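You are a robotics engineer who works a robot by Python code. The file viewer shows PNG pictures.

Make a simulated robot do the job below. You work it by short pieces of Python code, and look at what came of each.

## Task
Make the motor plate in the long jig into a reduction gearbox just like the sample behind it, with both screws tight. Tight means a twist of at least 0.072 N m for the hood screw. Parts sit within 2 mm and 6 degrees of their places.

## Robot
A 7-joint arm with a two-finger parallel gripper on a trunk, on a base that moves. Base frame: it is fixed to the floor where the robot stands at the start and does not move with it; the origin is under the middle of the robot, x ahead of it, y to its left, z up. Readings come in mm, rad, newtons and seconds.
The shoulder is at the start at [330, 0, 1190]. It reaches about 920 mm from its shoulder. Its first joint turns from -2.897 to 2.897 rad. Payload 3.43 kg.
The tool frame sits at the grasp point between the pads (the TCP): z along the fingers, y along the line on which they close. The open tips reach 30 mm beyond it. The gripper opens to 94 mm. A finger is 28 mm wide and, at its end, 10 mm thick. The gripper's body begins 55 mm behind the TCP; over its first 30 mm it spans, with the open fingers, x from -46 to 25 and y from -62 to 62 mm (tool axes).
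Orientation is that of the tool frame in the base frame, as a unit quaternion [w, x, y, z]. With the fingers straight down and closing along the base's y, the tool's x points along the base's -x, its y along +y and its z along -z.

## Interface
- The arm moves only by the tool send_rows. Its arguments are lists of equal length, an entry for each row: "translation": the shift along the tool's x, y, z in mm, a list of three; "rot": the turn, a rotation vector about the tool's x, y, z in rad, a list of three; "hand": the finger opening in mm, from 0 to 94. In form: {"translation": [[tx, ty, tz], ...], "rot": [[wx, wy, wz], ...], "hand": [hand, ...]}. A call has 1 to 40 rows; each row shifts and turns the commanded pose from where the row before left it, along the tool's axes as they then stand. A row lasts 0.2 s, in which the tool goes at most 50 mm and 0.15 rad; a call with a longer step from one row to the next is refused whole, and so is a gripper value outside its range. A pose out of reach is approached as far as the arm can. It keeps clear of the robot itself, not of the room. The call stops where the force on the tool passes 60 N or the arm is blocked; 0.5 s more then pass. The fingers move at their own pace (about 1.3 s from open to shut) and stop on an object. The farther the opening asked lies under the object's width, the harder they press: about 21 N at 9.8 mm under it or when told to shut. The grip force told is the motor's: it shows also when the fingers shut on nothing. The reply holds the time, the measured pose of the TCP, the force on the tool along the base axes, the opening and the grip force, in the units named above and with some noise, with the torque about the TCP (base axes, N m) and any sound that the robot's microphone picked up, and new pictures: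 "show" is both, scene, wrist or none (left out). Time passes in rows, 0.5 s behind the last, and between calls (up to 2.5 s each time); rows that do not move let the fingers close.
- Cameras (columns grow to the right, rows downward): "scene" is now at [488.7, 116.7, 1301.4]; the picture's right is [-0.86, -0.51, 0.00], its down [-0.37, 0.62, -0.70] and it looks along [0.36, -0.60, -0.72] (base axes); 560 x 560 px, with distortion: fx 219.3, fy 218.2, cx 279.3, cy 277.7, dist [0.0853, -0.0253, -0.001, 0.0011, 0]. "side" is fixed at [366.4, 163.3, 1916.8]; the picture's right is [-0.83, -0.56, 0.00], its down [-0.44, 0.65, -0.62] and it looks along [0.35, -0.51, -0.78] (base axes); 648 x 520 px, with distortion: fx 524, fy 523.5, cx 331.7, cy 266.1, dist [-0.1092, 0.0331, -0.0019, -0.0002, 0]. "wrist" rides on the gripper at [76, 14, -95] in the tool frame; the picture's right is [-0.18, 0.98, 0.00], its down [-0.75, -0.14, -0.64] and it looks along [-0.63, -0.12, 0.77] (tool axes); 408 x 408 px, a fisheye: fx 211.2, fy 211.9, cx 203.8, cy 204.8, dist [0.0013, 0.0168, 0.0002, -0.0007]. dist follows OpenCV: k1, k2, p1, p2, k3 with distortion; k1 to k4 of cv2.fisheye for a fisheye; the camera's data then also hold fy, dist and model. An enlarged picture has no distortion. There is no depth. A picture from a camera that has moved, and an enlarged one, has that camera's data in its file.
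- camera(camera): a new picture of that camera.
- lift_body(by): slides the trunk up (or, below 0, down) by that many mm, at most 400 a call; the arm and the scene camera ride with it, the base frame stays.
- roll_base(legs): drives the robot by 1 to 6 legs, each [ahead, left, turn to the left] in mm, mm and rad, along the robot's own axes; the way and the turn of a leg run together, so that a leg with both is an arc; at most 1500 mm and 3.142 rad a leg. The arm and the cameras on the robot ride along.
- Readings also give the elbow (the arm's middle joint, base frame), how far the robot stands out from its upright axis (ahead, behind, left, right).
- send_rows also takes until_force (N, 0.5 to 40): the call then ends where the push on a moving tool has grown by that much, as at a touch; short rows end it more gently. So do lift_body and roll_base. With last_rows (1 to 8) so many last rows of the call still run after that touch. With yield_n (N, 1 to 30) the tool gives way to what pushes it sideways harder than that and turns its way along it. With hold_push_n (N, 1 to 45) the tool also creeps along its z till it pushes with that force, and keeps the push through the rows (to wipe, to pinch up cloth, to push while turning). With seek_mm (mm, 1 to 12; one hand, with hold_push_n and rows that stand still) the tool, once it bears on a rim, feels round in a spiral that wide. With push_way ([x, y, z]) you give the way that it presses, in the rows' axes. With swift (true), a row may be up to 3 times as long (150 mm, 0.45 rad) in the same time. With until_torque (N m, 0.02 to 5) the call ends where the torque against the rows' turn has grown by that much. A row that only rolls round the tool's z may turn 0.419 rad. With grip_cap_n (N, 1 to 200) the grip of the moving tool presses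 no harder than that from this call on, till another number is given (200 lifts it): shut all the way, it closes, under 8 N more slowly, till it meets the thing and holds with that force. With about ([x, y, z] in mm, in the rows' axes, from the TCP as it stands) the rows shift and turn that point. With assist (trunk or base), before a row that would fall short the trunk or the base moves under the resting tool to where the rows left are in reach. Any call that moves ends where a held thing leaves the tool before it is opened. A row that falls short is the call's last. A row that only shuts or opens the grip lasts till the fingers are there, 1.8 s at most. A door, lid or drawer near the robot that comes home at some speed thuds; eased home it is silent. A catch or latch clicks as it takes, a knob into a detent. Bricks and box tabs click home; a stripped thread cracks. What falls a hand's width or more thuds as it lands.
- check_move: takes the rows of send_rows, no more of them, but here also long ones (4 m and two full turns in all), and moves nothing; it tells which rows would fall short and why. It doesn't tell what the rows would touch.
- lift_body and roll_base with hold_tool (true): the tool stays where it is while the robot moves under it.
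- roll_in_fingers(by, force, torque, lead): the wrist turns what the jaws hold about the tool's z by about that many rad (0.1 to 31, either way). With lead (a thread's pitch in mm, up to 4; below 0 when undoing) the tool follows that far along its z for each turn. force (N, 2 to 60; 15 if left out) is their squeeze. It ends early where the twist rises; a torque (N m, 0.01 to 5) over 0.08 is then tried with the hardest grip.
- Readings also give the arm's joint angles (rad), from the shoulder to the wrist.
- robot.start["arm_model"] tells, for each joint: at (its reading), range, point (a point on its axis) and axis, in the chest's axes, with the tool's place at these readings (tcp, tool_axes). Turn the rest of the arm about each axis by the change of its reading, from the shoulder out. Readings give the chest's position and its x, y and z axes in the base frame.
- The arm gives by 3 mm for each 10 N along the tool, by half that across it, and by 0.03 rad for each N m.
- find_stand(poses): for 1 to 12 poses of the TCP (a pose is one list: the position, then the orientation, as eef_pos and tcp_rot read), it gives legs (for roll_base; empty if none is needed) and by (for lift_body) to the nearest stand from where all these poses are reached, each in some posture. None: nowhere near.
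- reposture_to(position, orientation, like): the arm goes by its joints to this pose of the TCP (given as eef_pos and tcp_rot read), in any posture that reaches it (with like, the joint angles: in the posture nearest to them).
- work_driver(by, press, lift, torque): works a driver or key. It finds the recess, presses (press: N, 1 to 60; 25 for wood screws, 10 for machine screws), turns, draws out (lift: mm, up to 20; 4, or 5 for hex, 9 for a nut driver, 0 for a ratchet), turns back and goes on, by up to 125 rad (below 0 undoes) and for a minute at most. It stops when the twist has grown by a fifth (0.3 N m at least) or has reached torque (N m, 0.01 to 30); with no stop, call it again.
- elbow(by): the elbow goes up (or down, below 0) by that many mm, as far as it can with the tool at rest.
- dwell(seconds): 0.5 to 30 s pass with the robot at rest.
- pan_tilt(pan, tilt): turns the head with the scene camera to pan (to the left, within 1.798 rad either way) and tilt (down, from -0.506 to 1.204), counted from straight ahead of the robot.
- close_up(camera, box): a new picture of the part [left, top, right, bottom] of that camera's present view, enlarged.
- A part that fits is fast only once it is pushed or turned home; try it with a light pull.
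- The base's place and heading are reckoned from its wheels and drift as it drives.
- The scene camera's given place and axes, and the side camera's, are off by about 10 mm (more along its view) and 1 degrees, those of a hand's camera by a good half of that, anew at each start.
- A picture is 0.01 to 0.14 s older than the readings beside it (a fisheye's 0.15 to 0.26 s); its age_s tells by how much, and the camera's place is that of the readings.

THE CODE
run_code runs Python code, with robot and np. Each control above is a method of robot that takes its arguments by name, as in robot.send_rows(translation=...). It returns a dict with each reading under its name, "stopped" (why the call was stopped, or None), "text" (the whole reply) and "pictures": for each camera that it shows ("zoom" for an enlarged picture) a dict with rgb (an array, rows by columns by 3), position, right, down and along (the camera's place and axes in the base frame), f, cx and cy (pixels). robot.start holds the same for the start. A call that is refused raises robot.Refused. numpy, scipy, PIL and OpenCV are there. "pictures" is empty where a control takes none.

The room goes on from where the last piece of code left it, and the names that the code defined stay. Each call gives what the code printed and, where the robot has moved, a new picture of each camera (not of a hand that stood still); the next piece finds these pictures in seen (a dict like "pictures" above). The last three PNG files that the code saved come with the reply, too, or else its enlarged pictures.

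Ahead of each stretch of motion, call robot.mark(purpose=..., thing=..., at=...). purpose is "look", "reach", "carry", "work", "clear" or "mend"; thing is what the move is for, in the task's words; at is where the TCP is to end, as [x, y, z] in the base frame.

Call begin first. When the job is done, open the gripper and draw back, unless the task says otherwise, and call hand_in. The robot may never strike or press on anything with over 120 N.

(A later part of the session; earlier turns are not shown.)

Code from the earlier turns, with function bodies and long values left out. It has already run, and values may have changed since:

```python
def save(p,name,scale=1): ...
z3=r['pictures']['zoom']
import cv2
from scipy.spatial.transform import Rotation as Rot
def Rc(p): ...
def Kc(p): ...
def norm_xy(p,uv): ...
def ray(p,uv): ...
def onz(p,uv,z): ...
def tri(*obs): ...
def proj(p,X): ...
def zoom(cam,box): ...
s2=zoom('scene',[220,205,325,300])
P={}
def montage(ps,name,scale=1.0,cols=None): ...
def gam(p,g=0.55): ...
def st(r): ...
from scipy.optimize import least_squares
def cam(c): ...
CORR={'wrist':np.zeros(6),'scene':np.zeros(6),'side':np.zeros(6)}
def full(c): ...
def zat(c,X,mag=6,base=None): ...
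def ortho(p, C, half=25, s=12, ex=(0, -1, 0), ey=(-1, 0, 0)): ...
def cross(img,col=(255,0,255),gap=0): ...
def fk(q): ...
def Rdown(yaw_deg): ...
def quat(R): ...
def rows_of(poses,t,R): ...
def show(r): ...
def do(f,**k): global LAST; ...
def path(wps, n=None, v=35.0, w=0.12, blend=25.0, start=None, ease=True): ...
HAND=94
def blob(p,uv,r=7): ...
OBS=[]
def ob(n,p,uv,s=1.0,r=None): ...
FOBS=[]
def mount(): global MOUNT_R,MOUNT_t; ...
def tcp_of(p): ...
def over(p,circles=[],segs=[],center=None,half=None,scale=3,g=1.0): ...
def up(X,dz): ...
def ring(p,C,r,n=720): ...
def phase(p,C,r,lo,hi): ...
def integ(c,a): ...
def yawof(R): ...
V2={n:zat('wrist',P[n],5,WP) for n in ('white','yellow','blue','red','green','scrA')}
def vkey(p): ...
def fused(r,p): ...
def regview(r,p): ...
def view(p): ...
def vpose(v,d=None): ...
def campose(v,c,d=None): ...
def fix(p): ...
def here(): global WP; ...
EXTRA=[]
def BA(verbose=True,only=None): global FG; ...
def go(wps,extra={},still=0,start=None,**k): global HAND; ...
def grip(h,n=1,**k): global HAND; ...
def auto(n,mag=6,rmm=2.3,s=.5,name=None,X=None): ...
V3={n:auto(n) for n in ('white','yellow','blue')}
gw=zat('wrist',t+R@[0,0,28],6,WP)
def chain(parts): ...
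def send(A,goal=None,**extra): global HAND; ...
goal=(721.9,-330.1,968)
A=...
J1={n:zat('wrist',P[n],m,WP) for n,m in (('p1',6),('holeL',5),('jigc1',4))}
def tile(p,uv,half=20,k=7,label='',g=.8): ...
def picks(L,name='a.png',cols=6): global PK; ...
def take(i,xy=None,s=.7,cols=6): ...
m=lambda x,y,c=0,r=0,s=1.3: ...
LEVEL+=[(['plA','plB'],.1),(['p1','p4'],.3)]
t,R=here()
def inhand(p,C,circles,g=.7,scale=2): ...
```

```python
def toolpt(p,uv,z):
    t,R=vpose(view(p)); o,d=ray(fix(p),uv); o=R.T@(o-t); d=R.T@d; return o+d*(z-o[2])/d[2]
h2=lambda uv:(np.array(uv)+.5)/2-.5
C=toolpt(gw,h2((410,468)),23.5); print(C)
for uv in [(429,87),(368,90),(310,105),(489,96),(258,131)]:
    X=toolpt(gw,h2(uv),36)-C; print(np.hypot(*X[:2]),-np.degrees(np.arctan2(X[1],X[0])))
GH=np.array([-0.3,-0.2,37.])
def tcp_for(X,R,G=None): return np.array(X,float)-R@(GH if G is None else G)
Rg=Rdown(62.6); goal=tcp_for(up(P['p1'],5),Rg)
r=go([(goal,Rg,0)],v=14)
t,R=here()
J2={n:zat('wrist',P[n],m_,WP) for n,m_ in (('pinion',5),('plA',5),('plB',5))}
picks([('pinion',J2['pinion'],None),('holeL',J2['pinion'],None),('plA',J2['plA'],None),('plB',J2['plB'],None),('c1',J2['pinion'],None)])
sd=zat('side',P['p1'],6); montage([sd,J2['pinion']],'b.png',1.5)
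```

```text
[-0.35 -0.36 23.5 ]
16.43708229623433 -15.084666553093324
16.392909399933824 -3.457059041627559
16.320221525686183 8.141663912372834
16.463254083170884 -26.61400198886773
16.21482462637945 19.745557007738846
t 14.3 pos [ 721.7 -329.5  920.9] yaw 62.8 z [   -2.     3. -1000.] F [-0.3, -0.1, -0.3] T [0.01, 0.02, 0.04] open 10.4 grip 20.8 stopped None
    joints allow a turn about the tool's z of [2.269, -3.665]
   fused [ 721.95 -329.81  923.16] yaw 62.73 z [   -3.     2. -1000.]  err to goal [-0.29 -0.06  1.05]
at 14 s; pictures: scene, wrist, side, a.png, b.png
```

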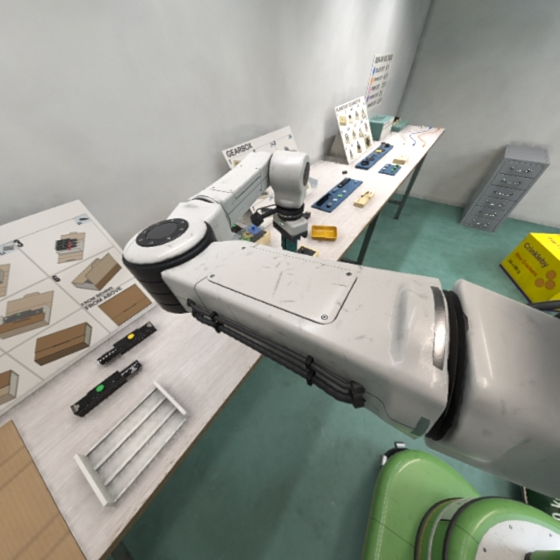

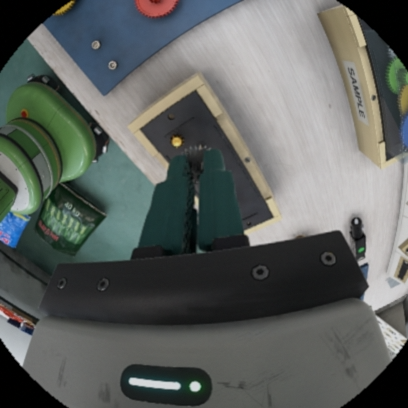

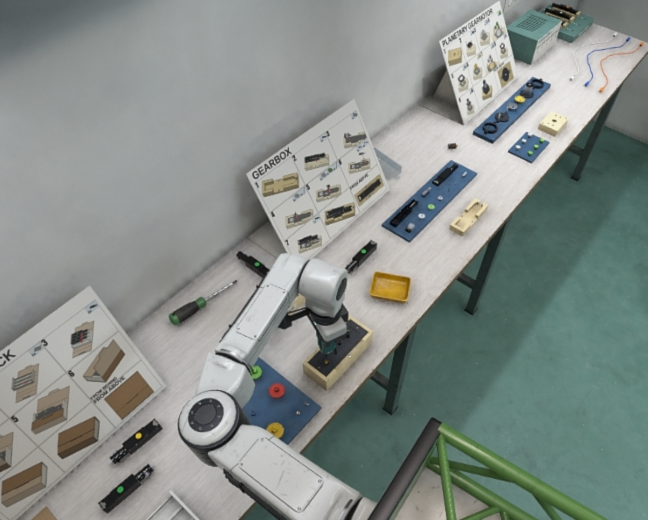

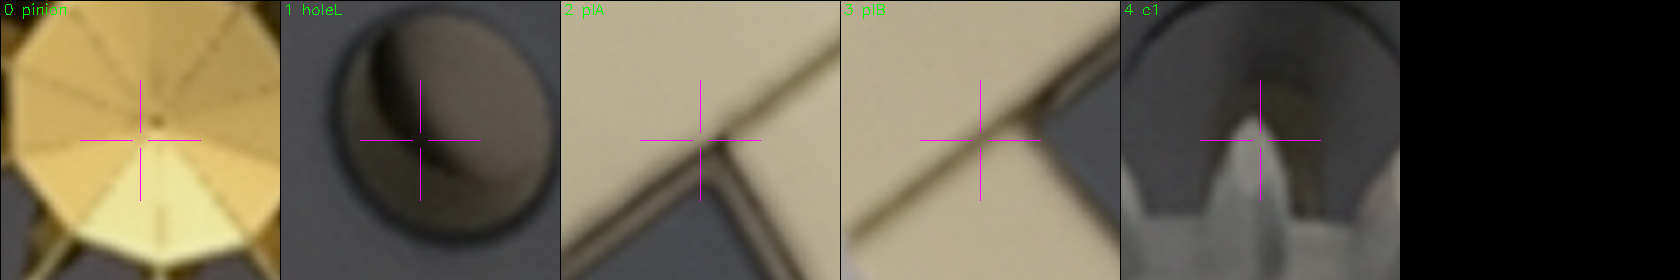

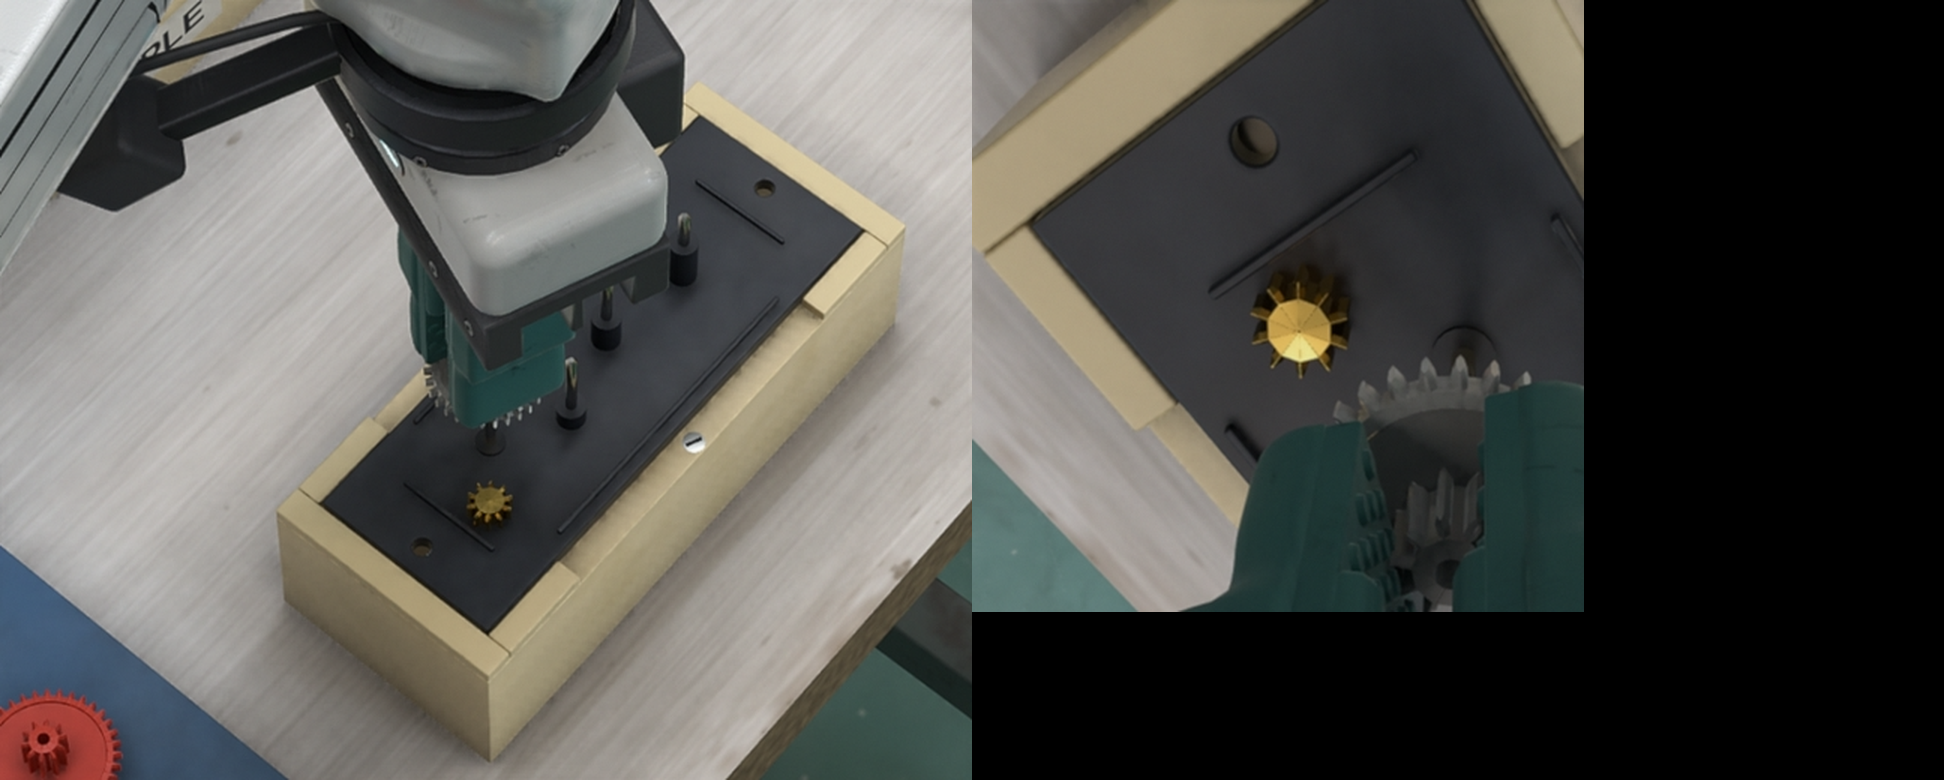

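```python
for i,xy in {0:(156,121),1:(441,125),2:(721,134),3:(1018,112)}.items(): take(i,xy,.6)
BA(only=['p1','c1','pinion','holeL','plA','plB']); t,R=here(); print(t, t+R@GH-P['p1'],R[:,2]*1000)
Rg=Rdown(64)
r=go([(tcp_for(up(P['p1'],2),Rg),Rg,0),(tcp_for(up(P['c1'],-1.5),Rg),Rg,0)],v=4,blend=1,extra=dict(until_force=3))
t,R=here(); print(t+R@GH-P['c1'])
a=zat('wrist',t+R@[5,-5,36],5,WP); sd=zat('side',P['p1'],6); montage([sd,gam(a,.7)],'b.png',1.5)
```

```text
wrist [4.42 2.11 7.95] [ 0.31 -0.63  0.64]
scene [-3.28 -7.81 -5.81] [0.38 0.1  0.98]
side [-0.87 -4.51 15.42] [ 0.74 -0.28 -0.4 ]
FG [13.71  0.77] rms 0.8360400809310128
wrist [0.17 0.07 0.  ] [ 0.1  -0.38  0.01]
wrist [-0.04 -0.11  0.07] [ 0.   -0.24 -1.1 ]
wrist [ 0.27  0.26 -0.52] [1.05 0.97 3.17]
wrist [-0.46  0.04  0.14] [-0.02 -0.32 -0.66]
wrist [ 0.22 -0.33 -0.4 ] [-0.66 -0.3  -0.51]
wrist [-0.21  0.08  0.78] [0.29 0.38 0.53]
p1 [ 722.04 -330.05  879.73] wr1.2 si0.2 sc0.4
c1 [ 722.04 -330.05  850.91] wr1.6 si0.3 sc0.8
pinion [ 710.45 -313.49  857.16] wr0.4 si0.0 sc0.1 wr0.4
holeL [ 719.24 -295.71  850.78] wr1.0 wr0.5 si0.3 sc0.1 wr0.2
plA [ 748.34 -291.23  849.68] wr0.3 si0.5 sc0.6 wr0.3
plB [ 691.51 -285.62  849.66] wr1.0 si0.4 sc0.2 wr1.0
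[ 721.73 -329.73  923.94] [-0.74  0.22  7.21] [  -3.36    2.06 -999.99]
t 15.8 pos [ 723.2 -329.1  914.9] yaw 63.8 z [    4.     0. -1000.] F [-0.2, 0.7, 0.8] T [-0.01, 0.0, -0.01] open 10.4 grip 21.1 stopped stopped in row 5: the force on the tool changed by as much as was asked; the commanded pose now lies on the row's line, as far along as the tool got
    joints allow a turn about the tool's z of [2.269, -3.665]
    stopped in row 5 the force on the tool changed by as much as was asked; the commanded pose now lies on the row's line, as far along as the tool got
   fused [ 723.82 -328.9   917.3 ] yaw 63.81 z [    5.    -1. -1000.]  err to goal [ 1.47  0.97 30.9 ]
[ 1.64  0.92 29.4 ]
at 16 s; pictures: scene, wrist, side, b.png
```

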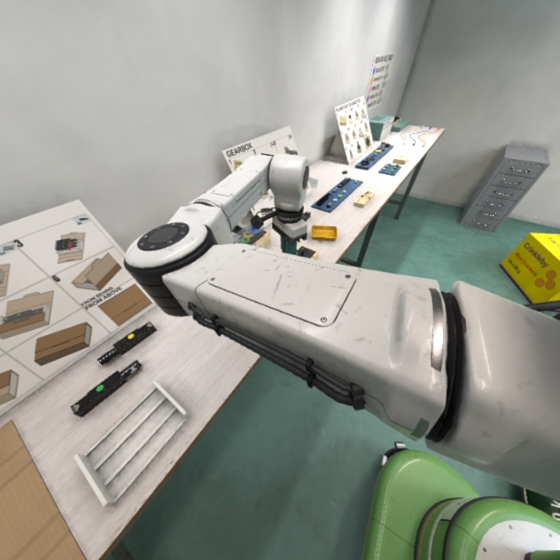

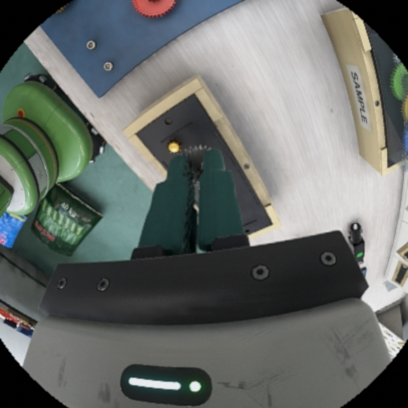

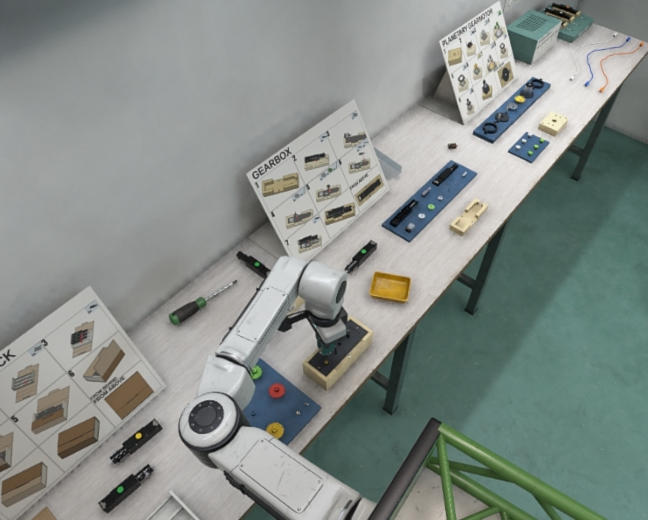

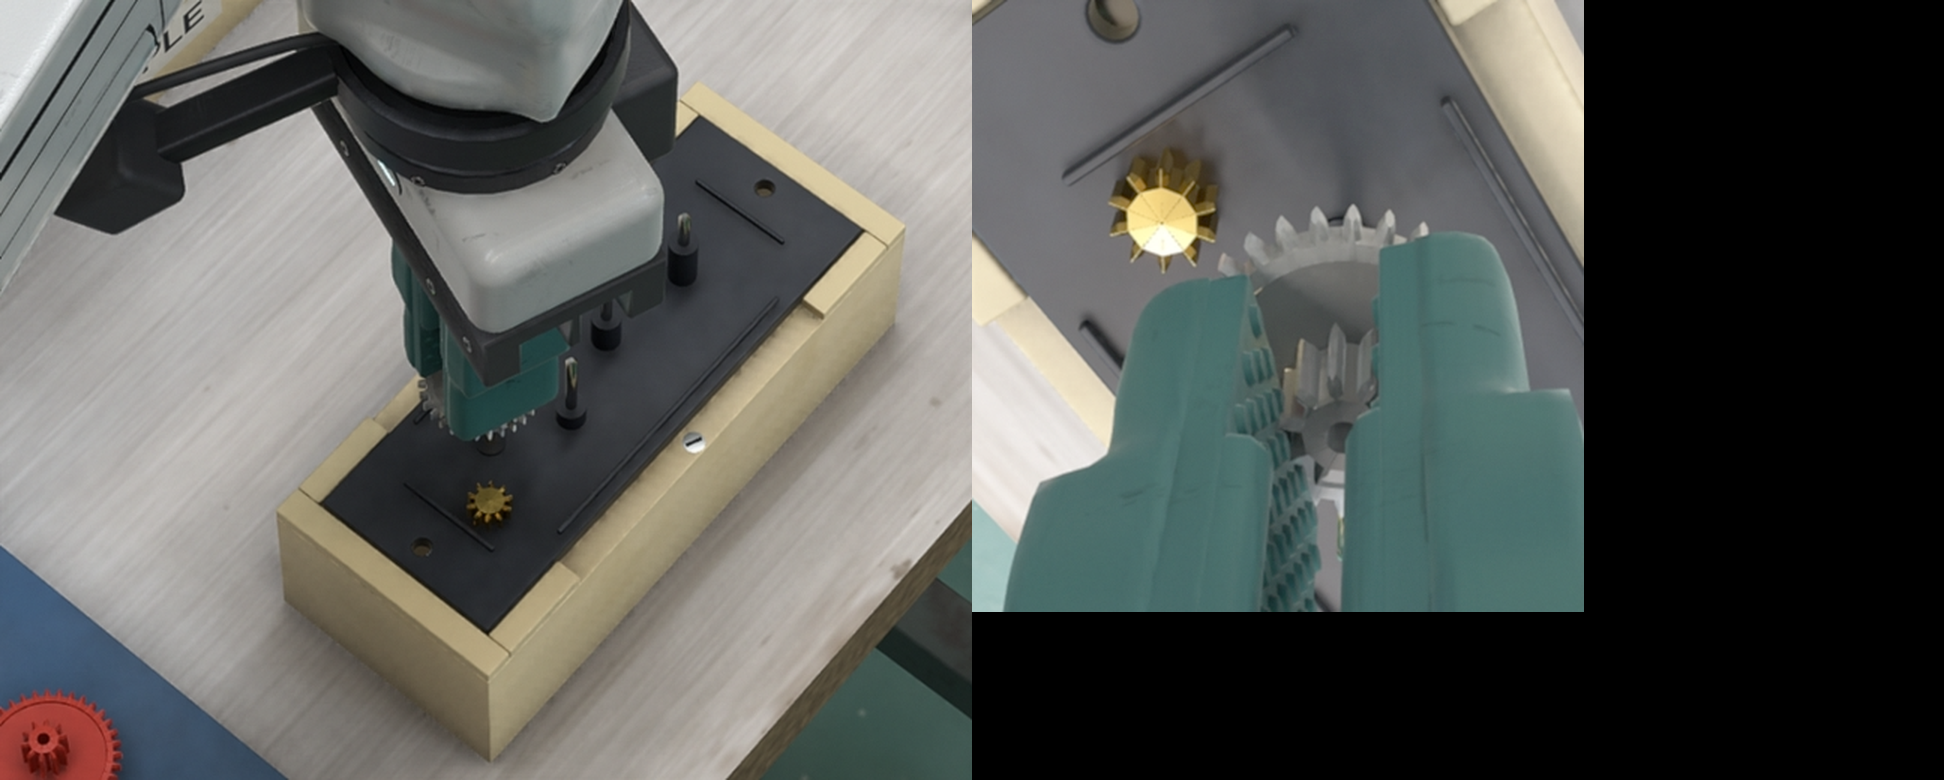

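```python
REF={}  # name -> (reference picture, half size mm): flat horizontal patches
def match(n,p,search=3.0,s=16):
    rp,half=REF[n]; o=[o for o in OBS if o[0]==n and vkey(o[1])==vkey(rp)][0]
    C0=onz(fix(o[1]),o[2],P[n][2])
    A=cv2.cvtColor(ortho(fix(rp),C0,half,s),cv2.COLOR_RGB2GRAY).astype(np.float32); B=cv2.cvtColor(ortho(fix(p),P[n],half+search,s),cv2.COLOR_RGB2GRAY).astype(np.float32)
    def gr(I):
        I=cv2.GaussianBlur(np.log(I+25),(0,0),1.5); return np.sqrt(np.hypot(cv2.Sobel(I,cv2.CV_32F,1,0),cv2.Sobel(I,cv2.CV_32F,0,1)))
    M=cv2.matchTemplate(gr(B),gr(A),cv2.TM_CCOEFF_NORMED); j,i=np.unravel_index(M.argmax(),M.shape); c=(M.shape[0]-1)/2
    if min(i,j)<1 or max(i,j)>M.shape[0]-2: return None,0,None
    di=.5*(M[j,i-1]-M[j,i+1])/(M[j,i-1]-2*M[j,i]+M[j,i+1]); dj=.5*(M[j-1,i]-M[j+1,i])/(M[j-1,i]-2*M[j,i]+M[j+1,i])
    d=np.array([-(j+dj-c)/s,-(i+di-c)/s,0]); return proj(fix(p),P[n]+d)[0],M.max(),d
def locate(names,thr=.55,search=3.):
    here(); got=[]
    for n in names:
        p=zat('wrist',P[n],6,WP); uv,sc,d=match(n,p,search); print('   ',n,'score %.2f'%sc,d)
        if sc>thr: OBS[:]=[o for o in OBS if not(o[0]==n and vkey(o[1])==vkey(p))]; ob(n,p,uv,.8); got.append(OBS[-1])
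    return pnp()
def pnp():
    v=view(WP); got=[o for o in OBS if vkey(o[1])==vkey(WP) and o[0] in P]
    S=np.array([v['s'][0]]*3+[v['s'][1]]*3 if len(v['s'])==2 else v['s'])
    def res(d):
        O,Rr=campose(v,CORR['wrist'],d); out=[d/S]
        for n,p,uv,s in got:
            l=(P[n]-O)@Rr; out.append((l[:2]/l[2]-norm_xy(p,uv)[0])*p['f']/s)
        return np.concatenate(out)
    s=least_squares(res,np.zeros(6),x_scale=S,loss='soft_l1',f_scale=2); v['d']=s.x; print('    pose corr',s.x[:3],s.x[3:]*1000,'res',np.round(res(s.x)[6:],1)); return vpose(v)
REF.update(pinion=(J2['pinion'],4.5),holeL=(J2['pinion'],3.5),plA=(J2['plA'],5),plB=(J2['plB'],5))
t,R=locate(['pinion','holeL','plA','plB']); print(t,t+R@GH-P['p1'])
```

```text
pinion score 0.94 [-0.33 -0.22  0.  ]
    holeL score 0.93 [-0.23  0.05  0.  ]
    plA score 0.97 [0.15 0.19 0.  ]
    plB score 0.98 [-0.35  0.12  0.  ]
    pose corr [-0.17 -0.17 -1.05] [-0.18 -0.02 -0.2 ] res [-0.2 -1.3  0.4 -0.3 -0.2  1.5  0.1  0.1]
[ 723.64 -329.07  916.26] [ 1.46  0.75 -0.48]
at 16 s; pictures: 107_zoom.png, 108_zoom.png, 109_zoom.png
```

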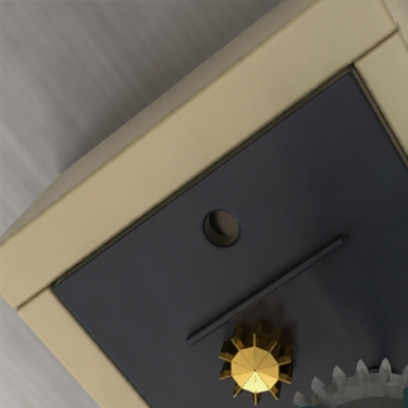

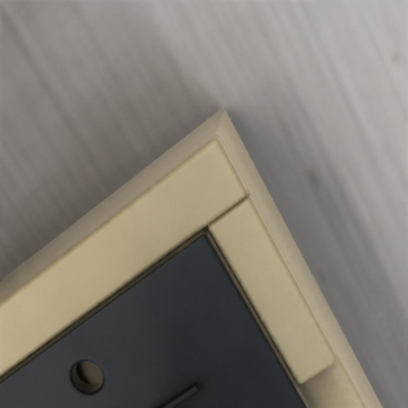

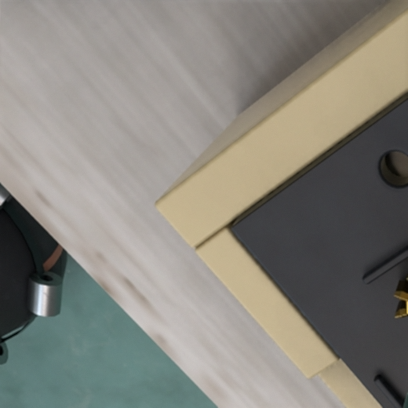

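```python
t,R=here(); d=np.array([-1.15,-0.6,0])
A=chain([([(t+d+[0,0,.3],R,0)],dict(n=2,ease=False)),([(t+d+[0,0,-3],R,0)],dict(n=3,ease=False)),([(t+d+[0,0,-21],R,0)],dict(n=5,ease=False)),([(t+d+[0,0,-30.5],R,0)],dict(n=6,ease=False))])
r=send(A,until_force=5)
t,R=locate(['holeL','plA','plB']); print(t+R@GH-P['c1'])
a=zat('wrist',t+R@[5,-5,36],5,WP); sd=zat('side',P['p1'],6); montage([sd,gam(a,.7)],'b.png',1.5)
```

```text
t 19.9 pos [ 721.9 -329.6  888.5] yaw 63.8 z [    4.     0. -1000.] F [-0.8, 0.0, 1.5] T [-0.02, -0.01, -0.01] open 10.4 grip 21.3 stopped stopped in row 16: the force on the tool changed by as much as was asked; the commanded pose now lies on the row's line, as far along as the tool got
    joints allow a turn about the tool's z of [2.269, -3.84]
    stopped in row 16 the force on the tool changed by as much as was asked; the commanded pose now lies on the row's line, as far along as the tool got
   fused [ 721.65 -330.62  889.46] yaw 63.75 z [    5.    -0. -1000.] 
    holeL score 0.80 [-0.68 -0.51  0.  ]
    plA score 0.90 [-0.31 -0.03  0.  ]
    plB score 0.92 [-1.05 -0.16  0.  ]
    pose corr [ 0.13  0.08 -1.33] [-0.2  -0.26 -0.69] res [-1.6 -2.   0.7  1.9  0.7 -0.3]
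[-0.38 -0.7   0.22]
at 20 s; pictures: scene, wrist, side, b.png
```

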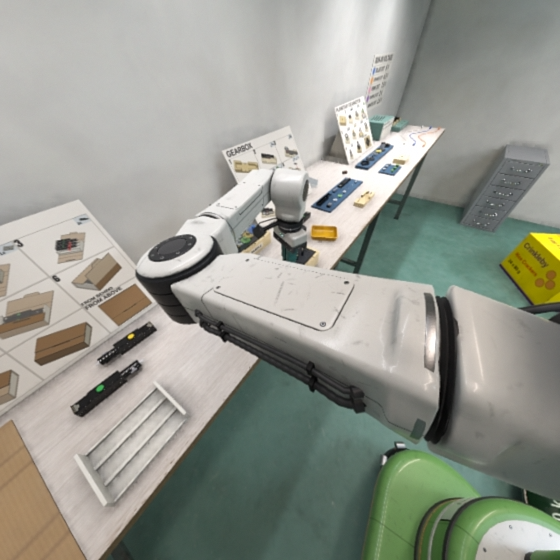

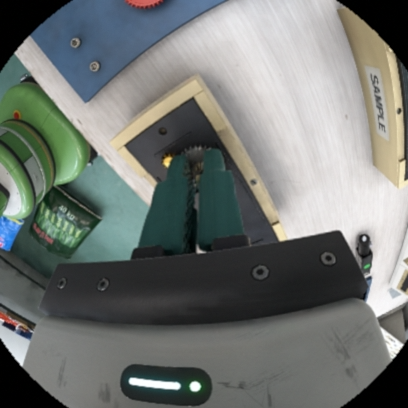

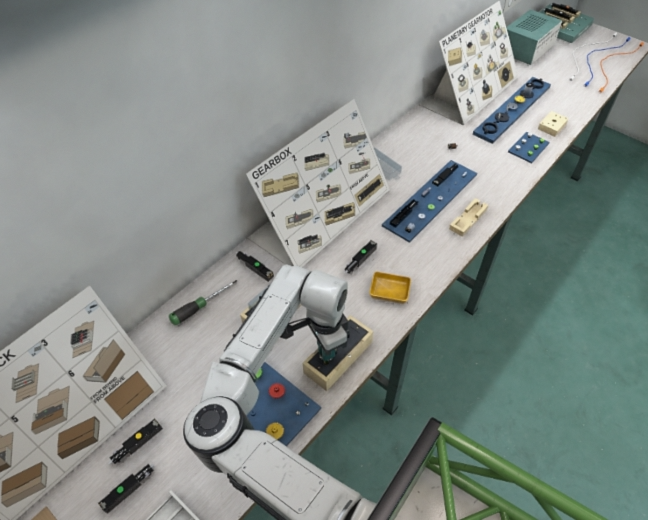

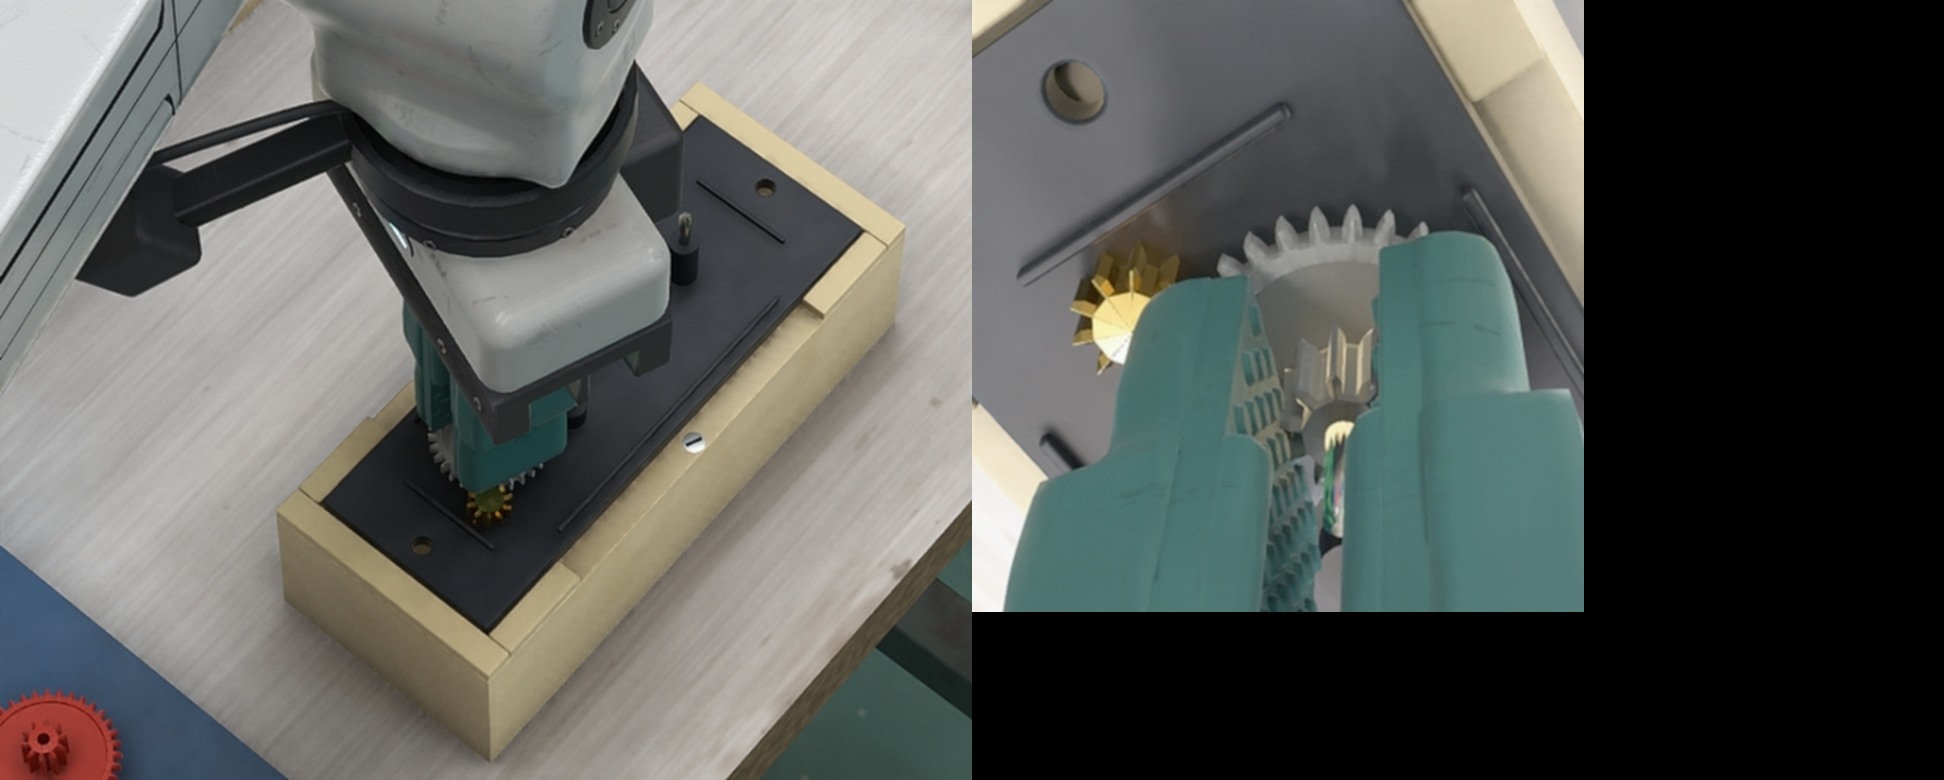

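```python
t,R=here()
robot.mark(purpose='clear',thing='white gear',at=list(map(float,up(t,45))))
r=grip(26)
goal=up(P['green'],22.8); Rg=Rdown(69)
robot.mark(purpose='reach',thing='green gear',at=list(map(float,goal)))
r=go([(up(t,55),R,28),((830,-226,925),Rg,28),(up(goal,35),Rg,28),(up(goal,12),Rg,28)],v=24,blend=22)
t,R=here()
V4={n:auto(n) for n in ('green','blue','red')}
t,R=pnp(); print(t,R.T@(P['green']-t))
sd=zat('side',P['p1'],6); montage([sd,gam(V4['green'],.7)],'b.png',1.5)
```

```text
t 20.6 pos [ 721.5 -329.9  888.5] yaw 63.8 z [    4.     0. -1000.] F [1.1, 0.5, 1.7] T [0.05, -0.02, -0.01] open 26.3 grip 0.2 stopped None
    mean force [0.35, 0.06, 0.91]
    joints allow a turn about the tool's z of [2.269, -3.84]
t 24.1 pos [ 843.  -212.1  863.8] yaw 69.1 z [    3.     2. -1000.] F [-0.7, 0.3, -0.7] T [0.02, 0.05, 0.03] open 29.2 grip 0.1 stopped None
    joints allow a turn about the tool's z of [1.92, -4.189]
   fused [ 843.71 -213.02  864.77] yaw 69.11 z [    4.     2. -1000.]  err to goal [ 0.18  0.62 -0.16]
green pred [203.9  209.13] found [205.71 208.46]
blue pred [229.79 239.27] found [228.61 237.09]
red pred [219.3 204.4] found [219.92 205.38]
    pose corr [-0.34 -0.16 -0.45] [-0.28  0.04 -1.85] res [-0.3  0.3  0.7 -0.  -0.4 -0.3]
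[ 843.37 -213.18  864.32] [-0.46  0.2  34.19]
at 24 s; pictures: scene, wrist, side, b.png
```

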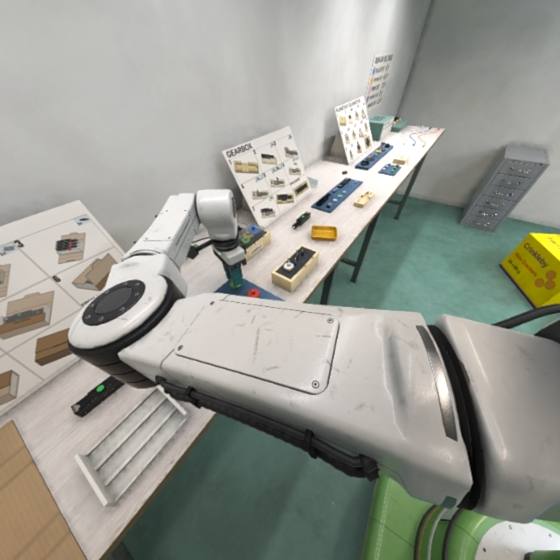

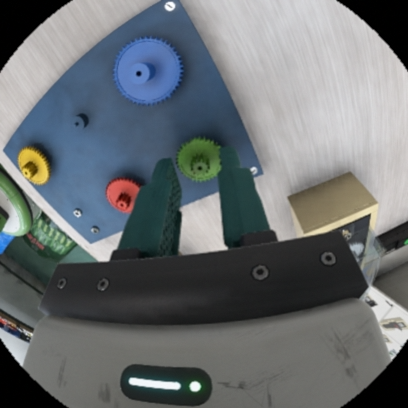

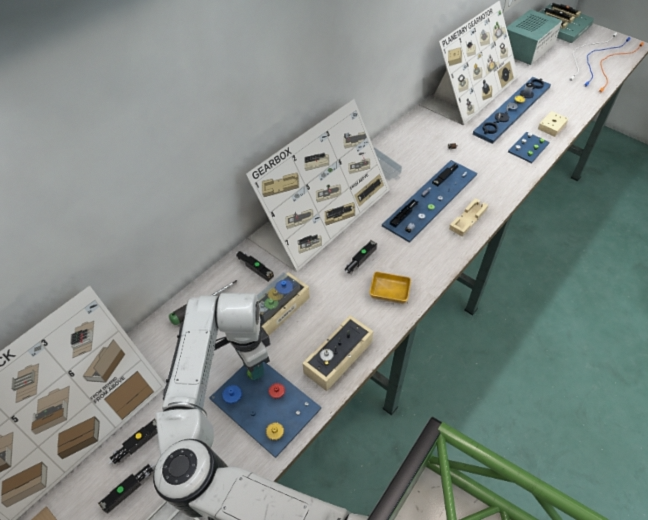

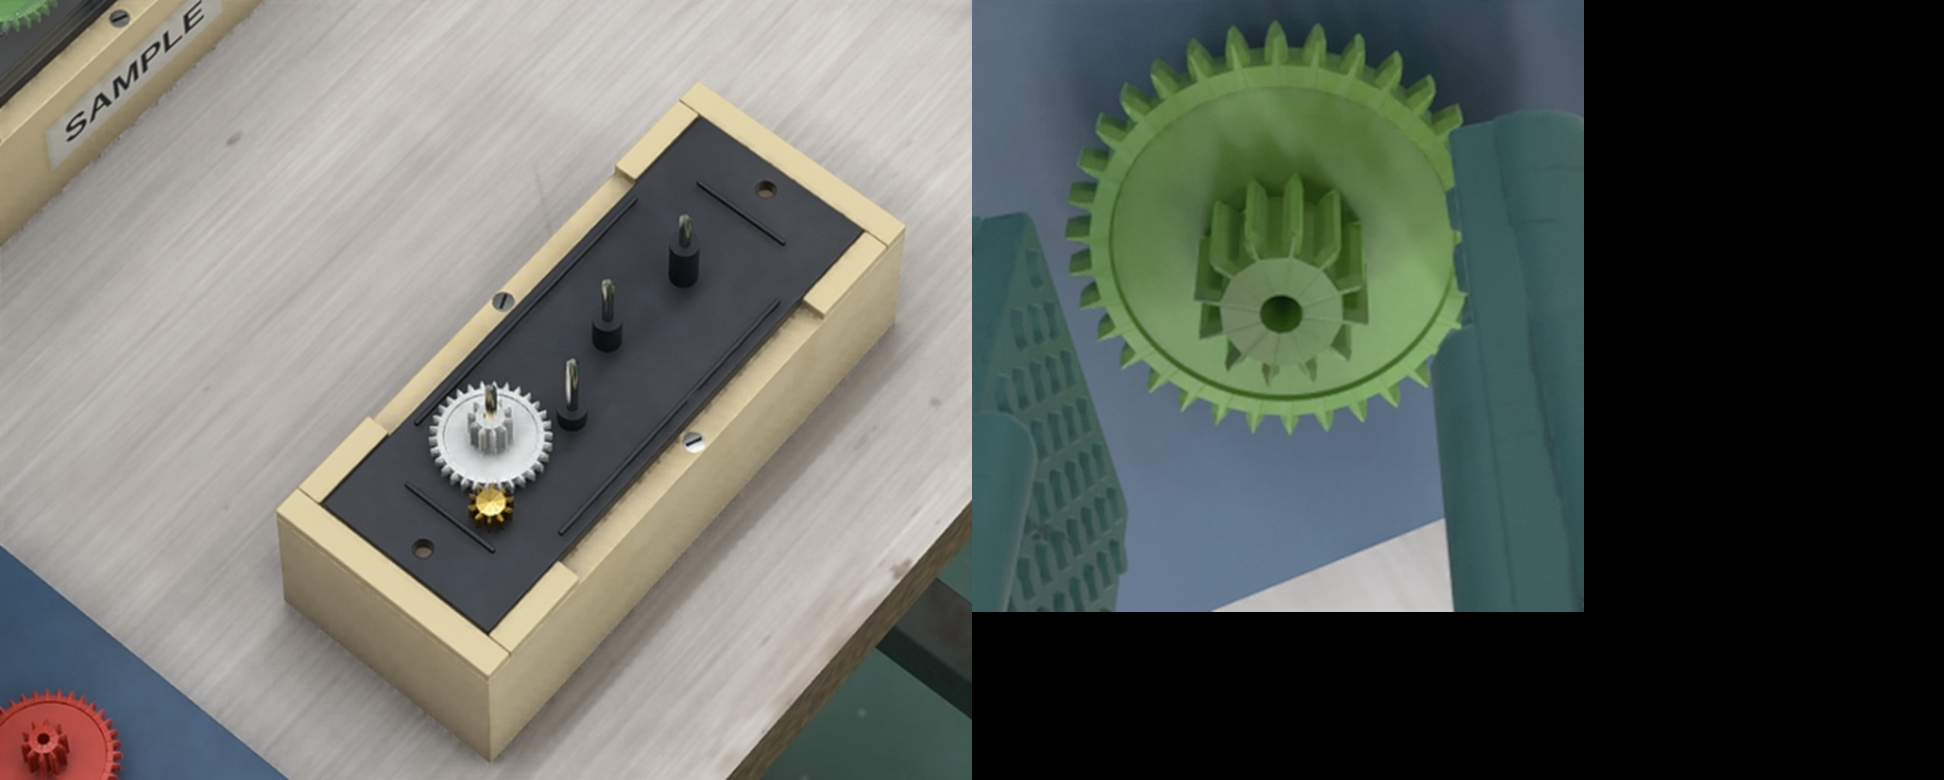

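```python
SD1=sd; sc1=zat('scene',P['p2'],6)
print('green',phase(V4['green'],up(P['green'],-.4),5.6,12,12),'yellow',phase(V3['yellow'],up(P['yellow'],-.4),5.6,12,12),phase(V2['yellow'],up(P['yellow'],-.4),5.6,12,12))
t,R=here(); Rg=Rot.from_rotvec([0,0,np.radians(-5)]).as_matrix()@R
r=go([(up(P['green'],22.8),Rg,28)],n=4)
r=grip(0)
t,R=here()
gg=zat('wrist',t+R@[0,0,28],6,WP)
montage([inhand(gg,(0,0,22.8),[(0,1.55),(0,4.75),(12,17.5),(10,15.25)]),cross(ortho(fix(SD1),up(P['c1'],13.5),20,20),gap=10)],'a.png')
```

```text
green (np.int64(12), np.float64(17.8), np.float64(2.9)) yellow (np.int64(12), np.float64(0.5), np.float64(13.9)) (np.int64(12), np.float64(0.4), np.float64(13.6))
t 25.2 pos [ 843.7 -213.   852.8] yaw 64.3 z [    1.     3. -1000.] F [-0.3, 0.7, 0.3] T [0.01, 0.01, 0.01] open 29.2 grip 0.1 stopped None
    joints allow a turn about the tool's z of [1.92, -4.189]
   fused [ 843.82 -213.34  853.47] yaw 64.25 z [    2.     3. -1000.]  err to goal [0.28 0.3  0.54]
t 26.2 pos [ 843.5 -213.2  851.9] yaw 64.3 z [    1.     3. -1000.] F [0.3, -0.4, 0.1] T [0.02, 0.02, -0.01] open 12.3 grip 21.0 stopped None
    mean force [-0.24, 0.05, 0.33]
    joints allow a turn about the tool's z of [1.92, -4.189]
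at 26 s; pictures: scene, wrist, side, a.png
```

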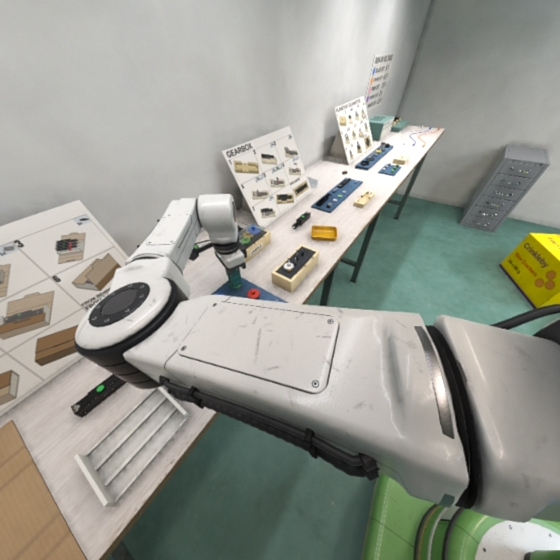

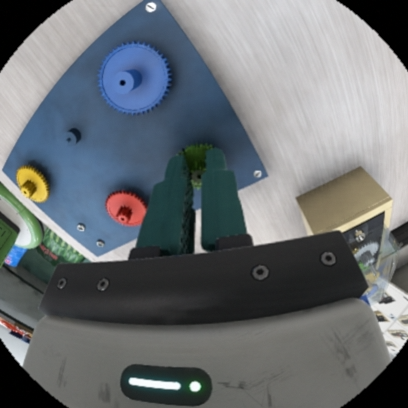

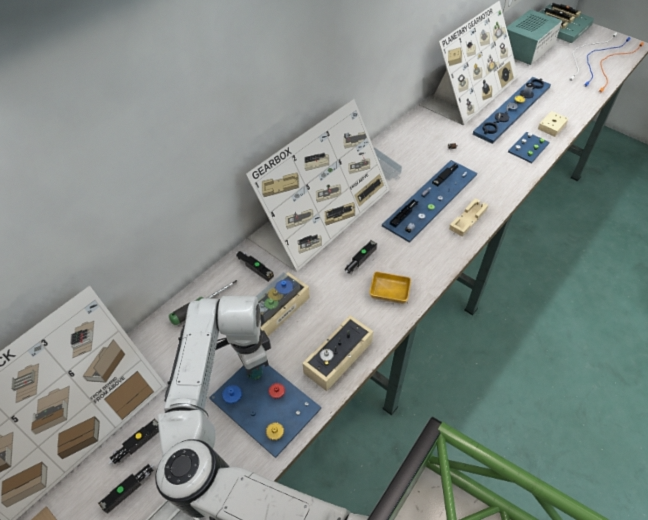

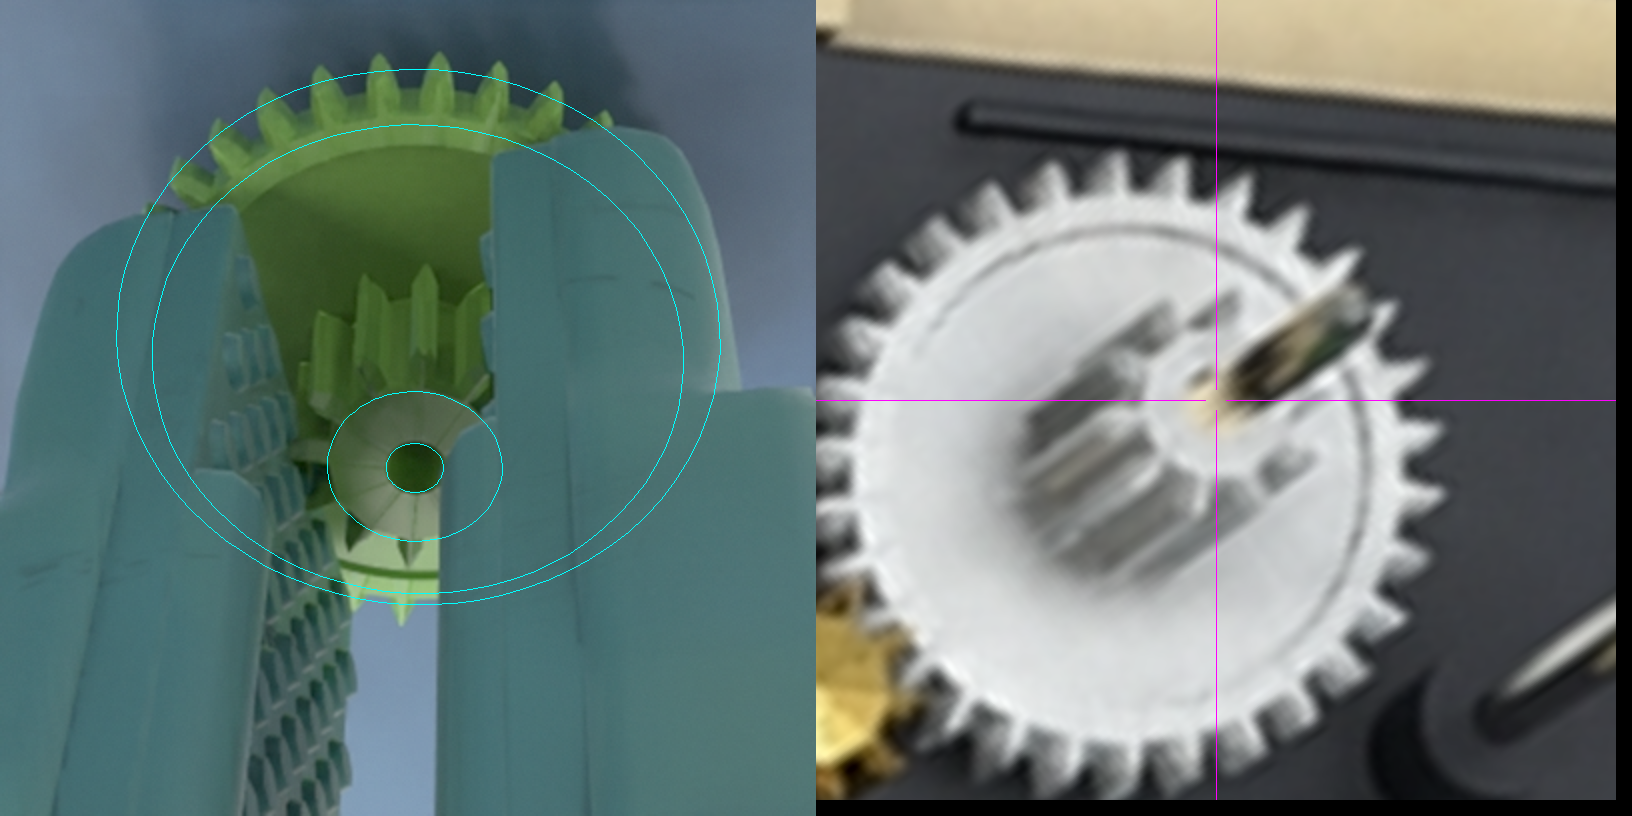

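```python
GH=np.array([0,0,36.3]); C=np.array([0,0,22.8])
ang=[]
for uv in [(267,88),(320,65),(380,54),(440,52),(500,61),(556,82)]:
    X=toolpt(gg,h2(uv),35)-C; ang.append(-np.degrees(np.arctan2(X[1],X[0]))); print(np.hypot(*X[:2]),ang[-1])
robot.mark(purpose='carry',thing='green gear',at=[709.1,-348,893])
t,R=here(); goal=(709.2,-348,970)
A=chain([([(up(t,2),R,0)],dict(n=1,ease=False)),([(up(t,20),R,0)],dict(n=3,ease=False)),([(up(t,80),R,0),((745,-315,970),Rdown(72),0),(goal,Rdown(75),0)],dict(v=28,blend=45))])
r=send(A,goal)
t,R=locate(['pinion','holeL','plA','plB'])
J3={n:zat('wrist',P[n],6,WP) for n in ('p1','p2')}; J3['g']=zat('wrist',t+R@[0,0,28],6,WP)
montage([over(J3['p2'],[(P['p2'],.7),(up(P['p2'],-3),1.45),(up(P['p2'],-23.5),3.5),(P['p1'],.7)],scale=2,g=.8),cross(ortho(fix(J3['p1']),up(P['c1'],13.2),12,34),gap=10)],'a.png')
```

```text
18.19513703917939 14.52880186844151
18.358975247955822 4.546337895285498
18.351409019141176 -5.734339600375622
18.423072869885964 -15.74715841551818
18.451774388601127 -25.852048357155308
18.351057901817487 -35.96425224182634
t 30.1 pos [ 708.1 -346.9  970.8] yaw 74.7 z [    3.    -0. -1000.] F [0.5, 0.0, -0.7] T [0.02, -0.01, 0.01] open 12.2 grip 21.2 stopped None
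    joints allow a turn about the tool's z of [2.618, -3.491]
   fused [ 708.82 -347.76  972.16] yaw 74.75 z [    3.    -1. -1000.] [-0.38  0.24  2.16]
    pinion score 0.82 [-1.11 -0.4   0.  ]
    holeL score 0.69 [-1.09 -0.24  0.  ]
    plA score 0.88 [-0.33 -0.24  0.  ]
    plB score 0.94 [-0.57 -0.26  0.  ]
    pose corr [ 0.69  0.23 -0.5 ] [ 0.06 -0.2   0.07] res [ 1.5 -1.6  1.7 -0.8 -1.8  1.3 -1.3  0.7]
at 30 s; pictures: scene, wrist, side, a.png
```

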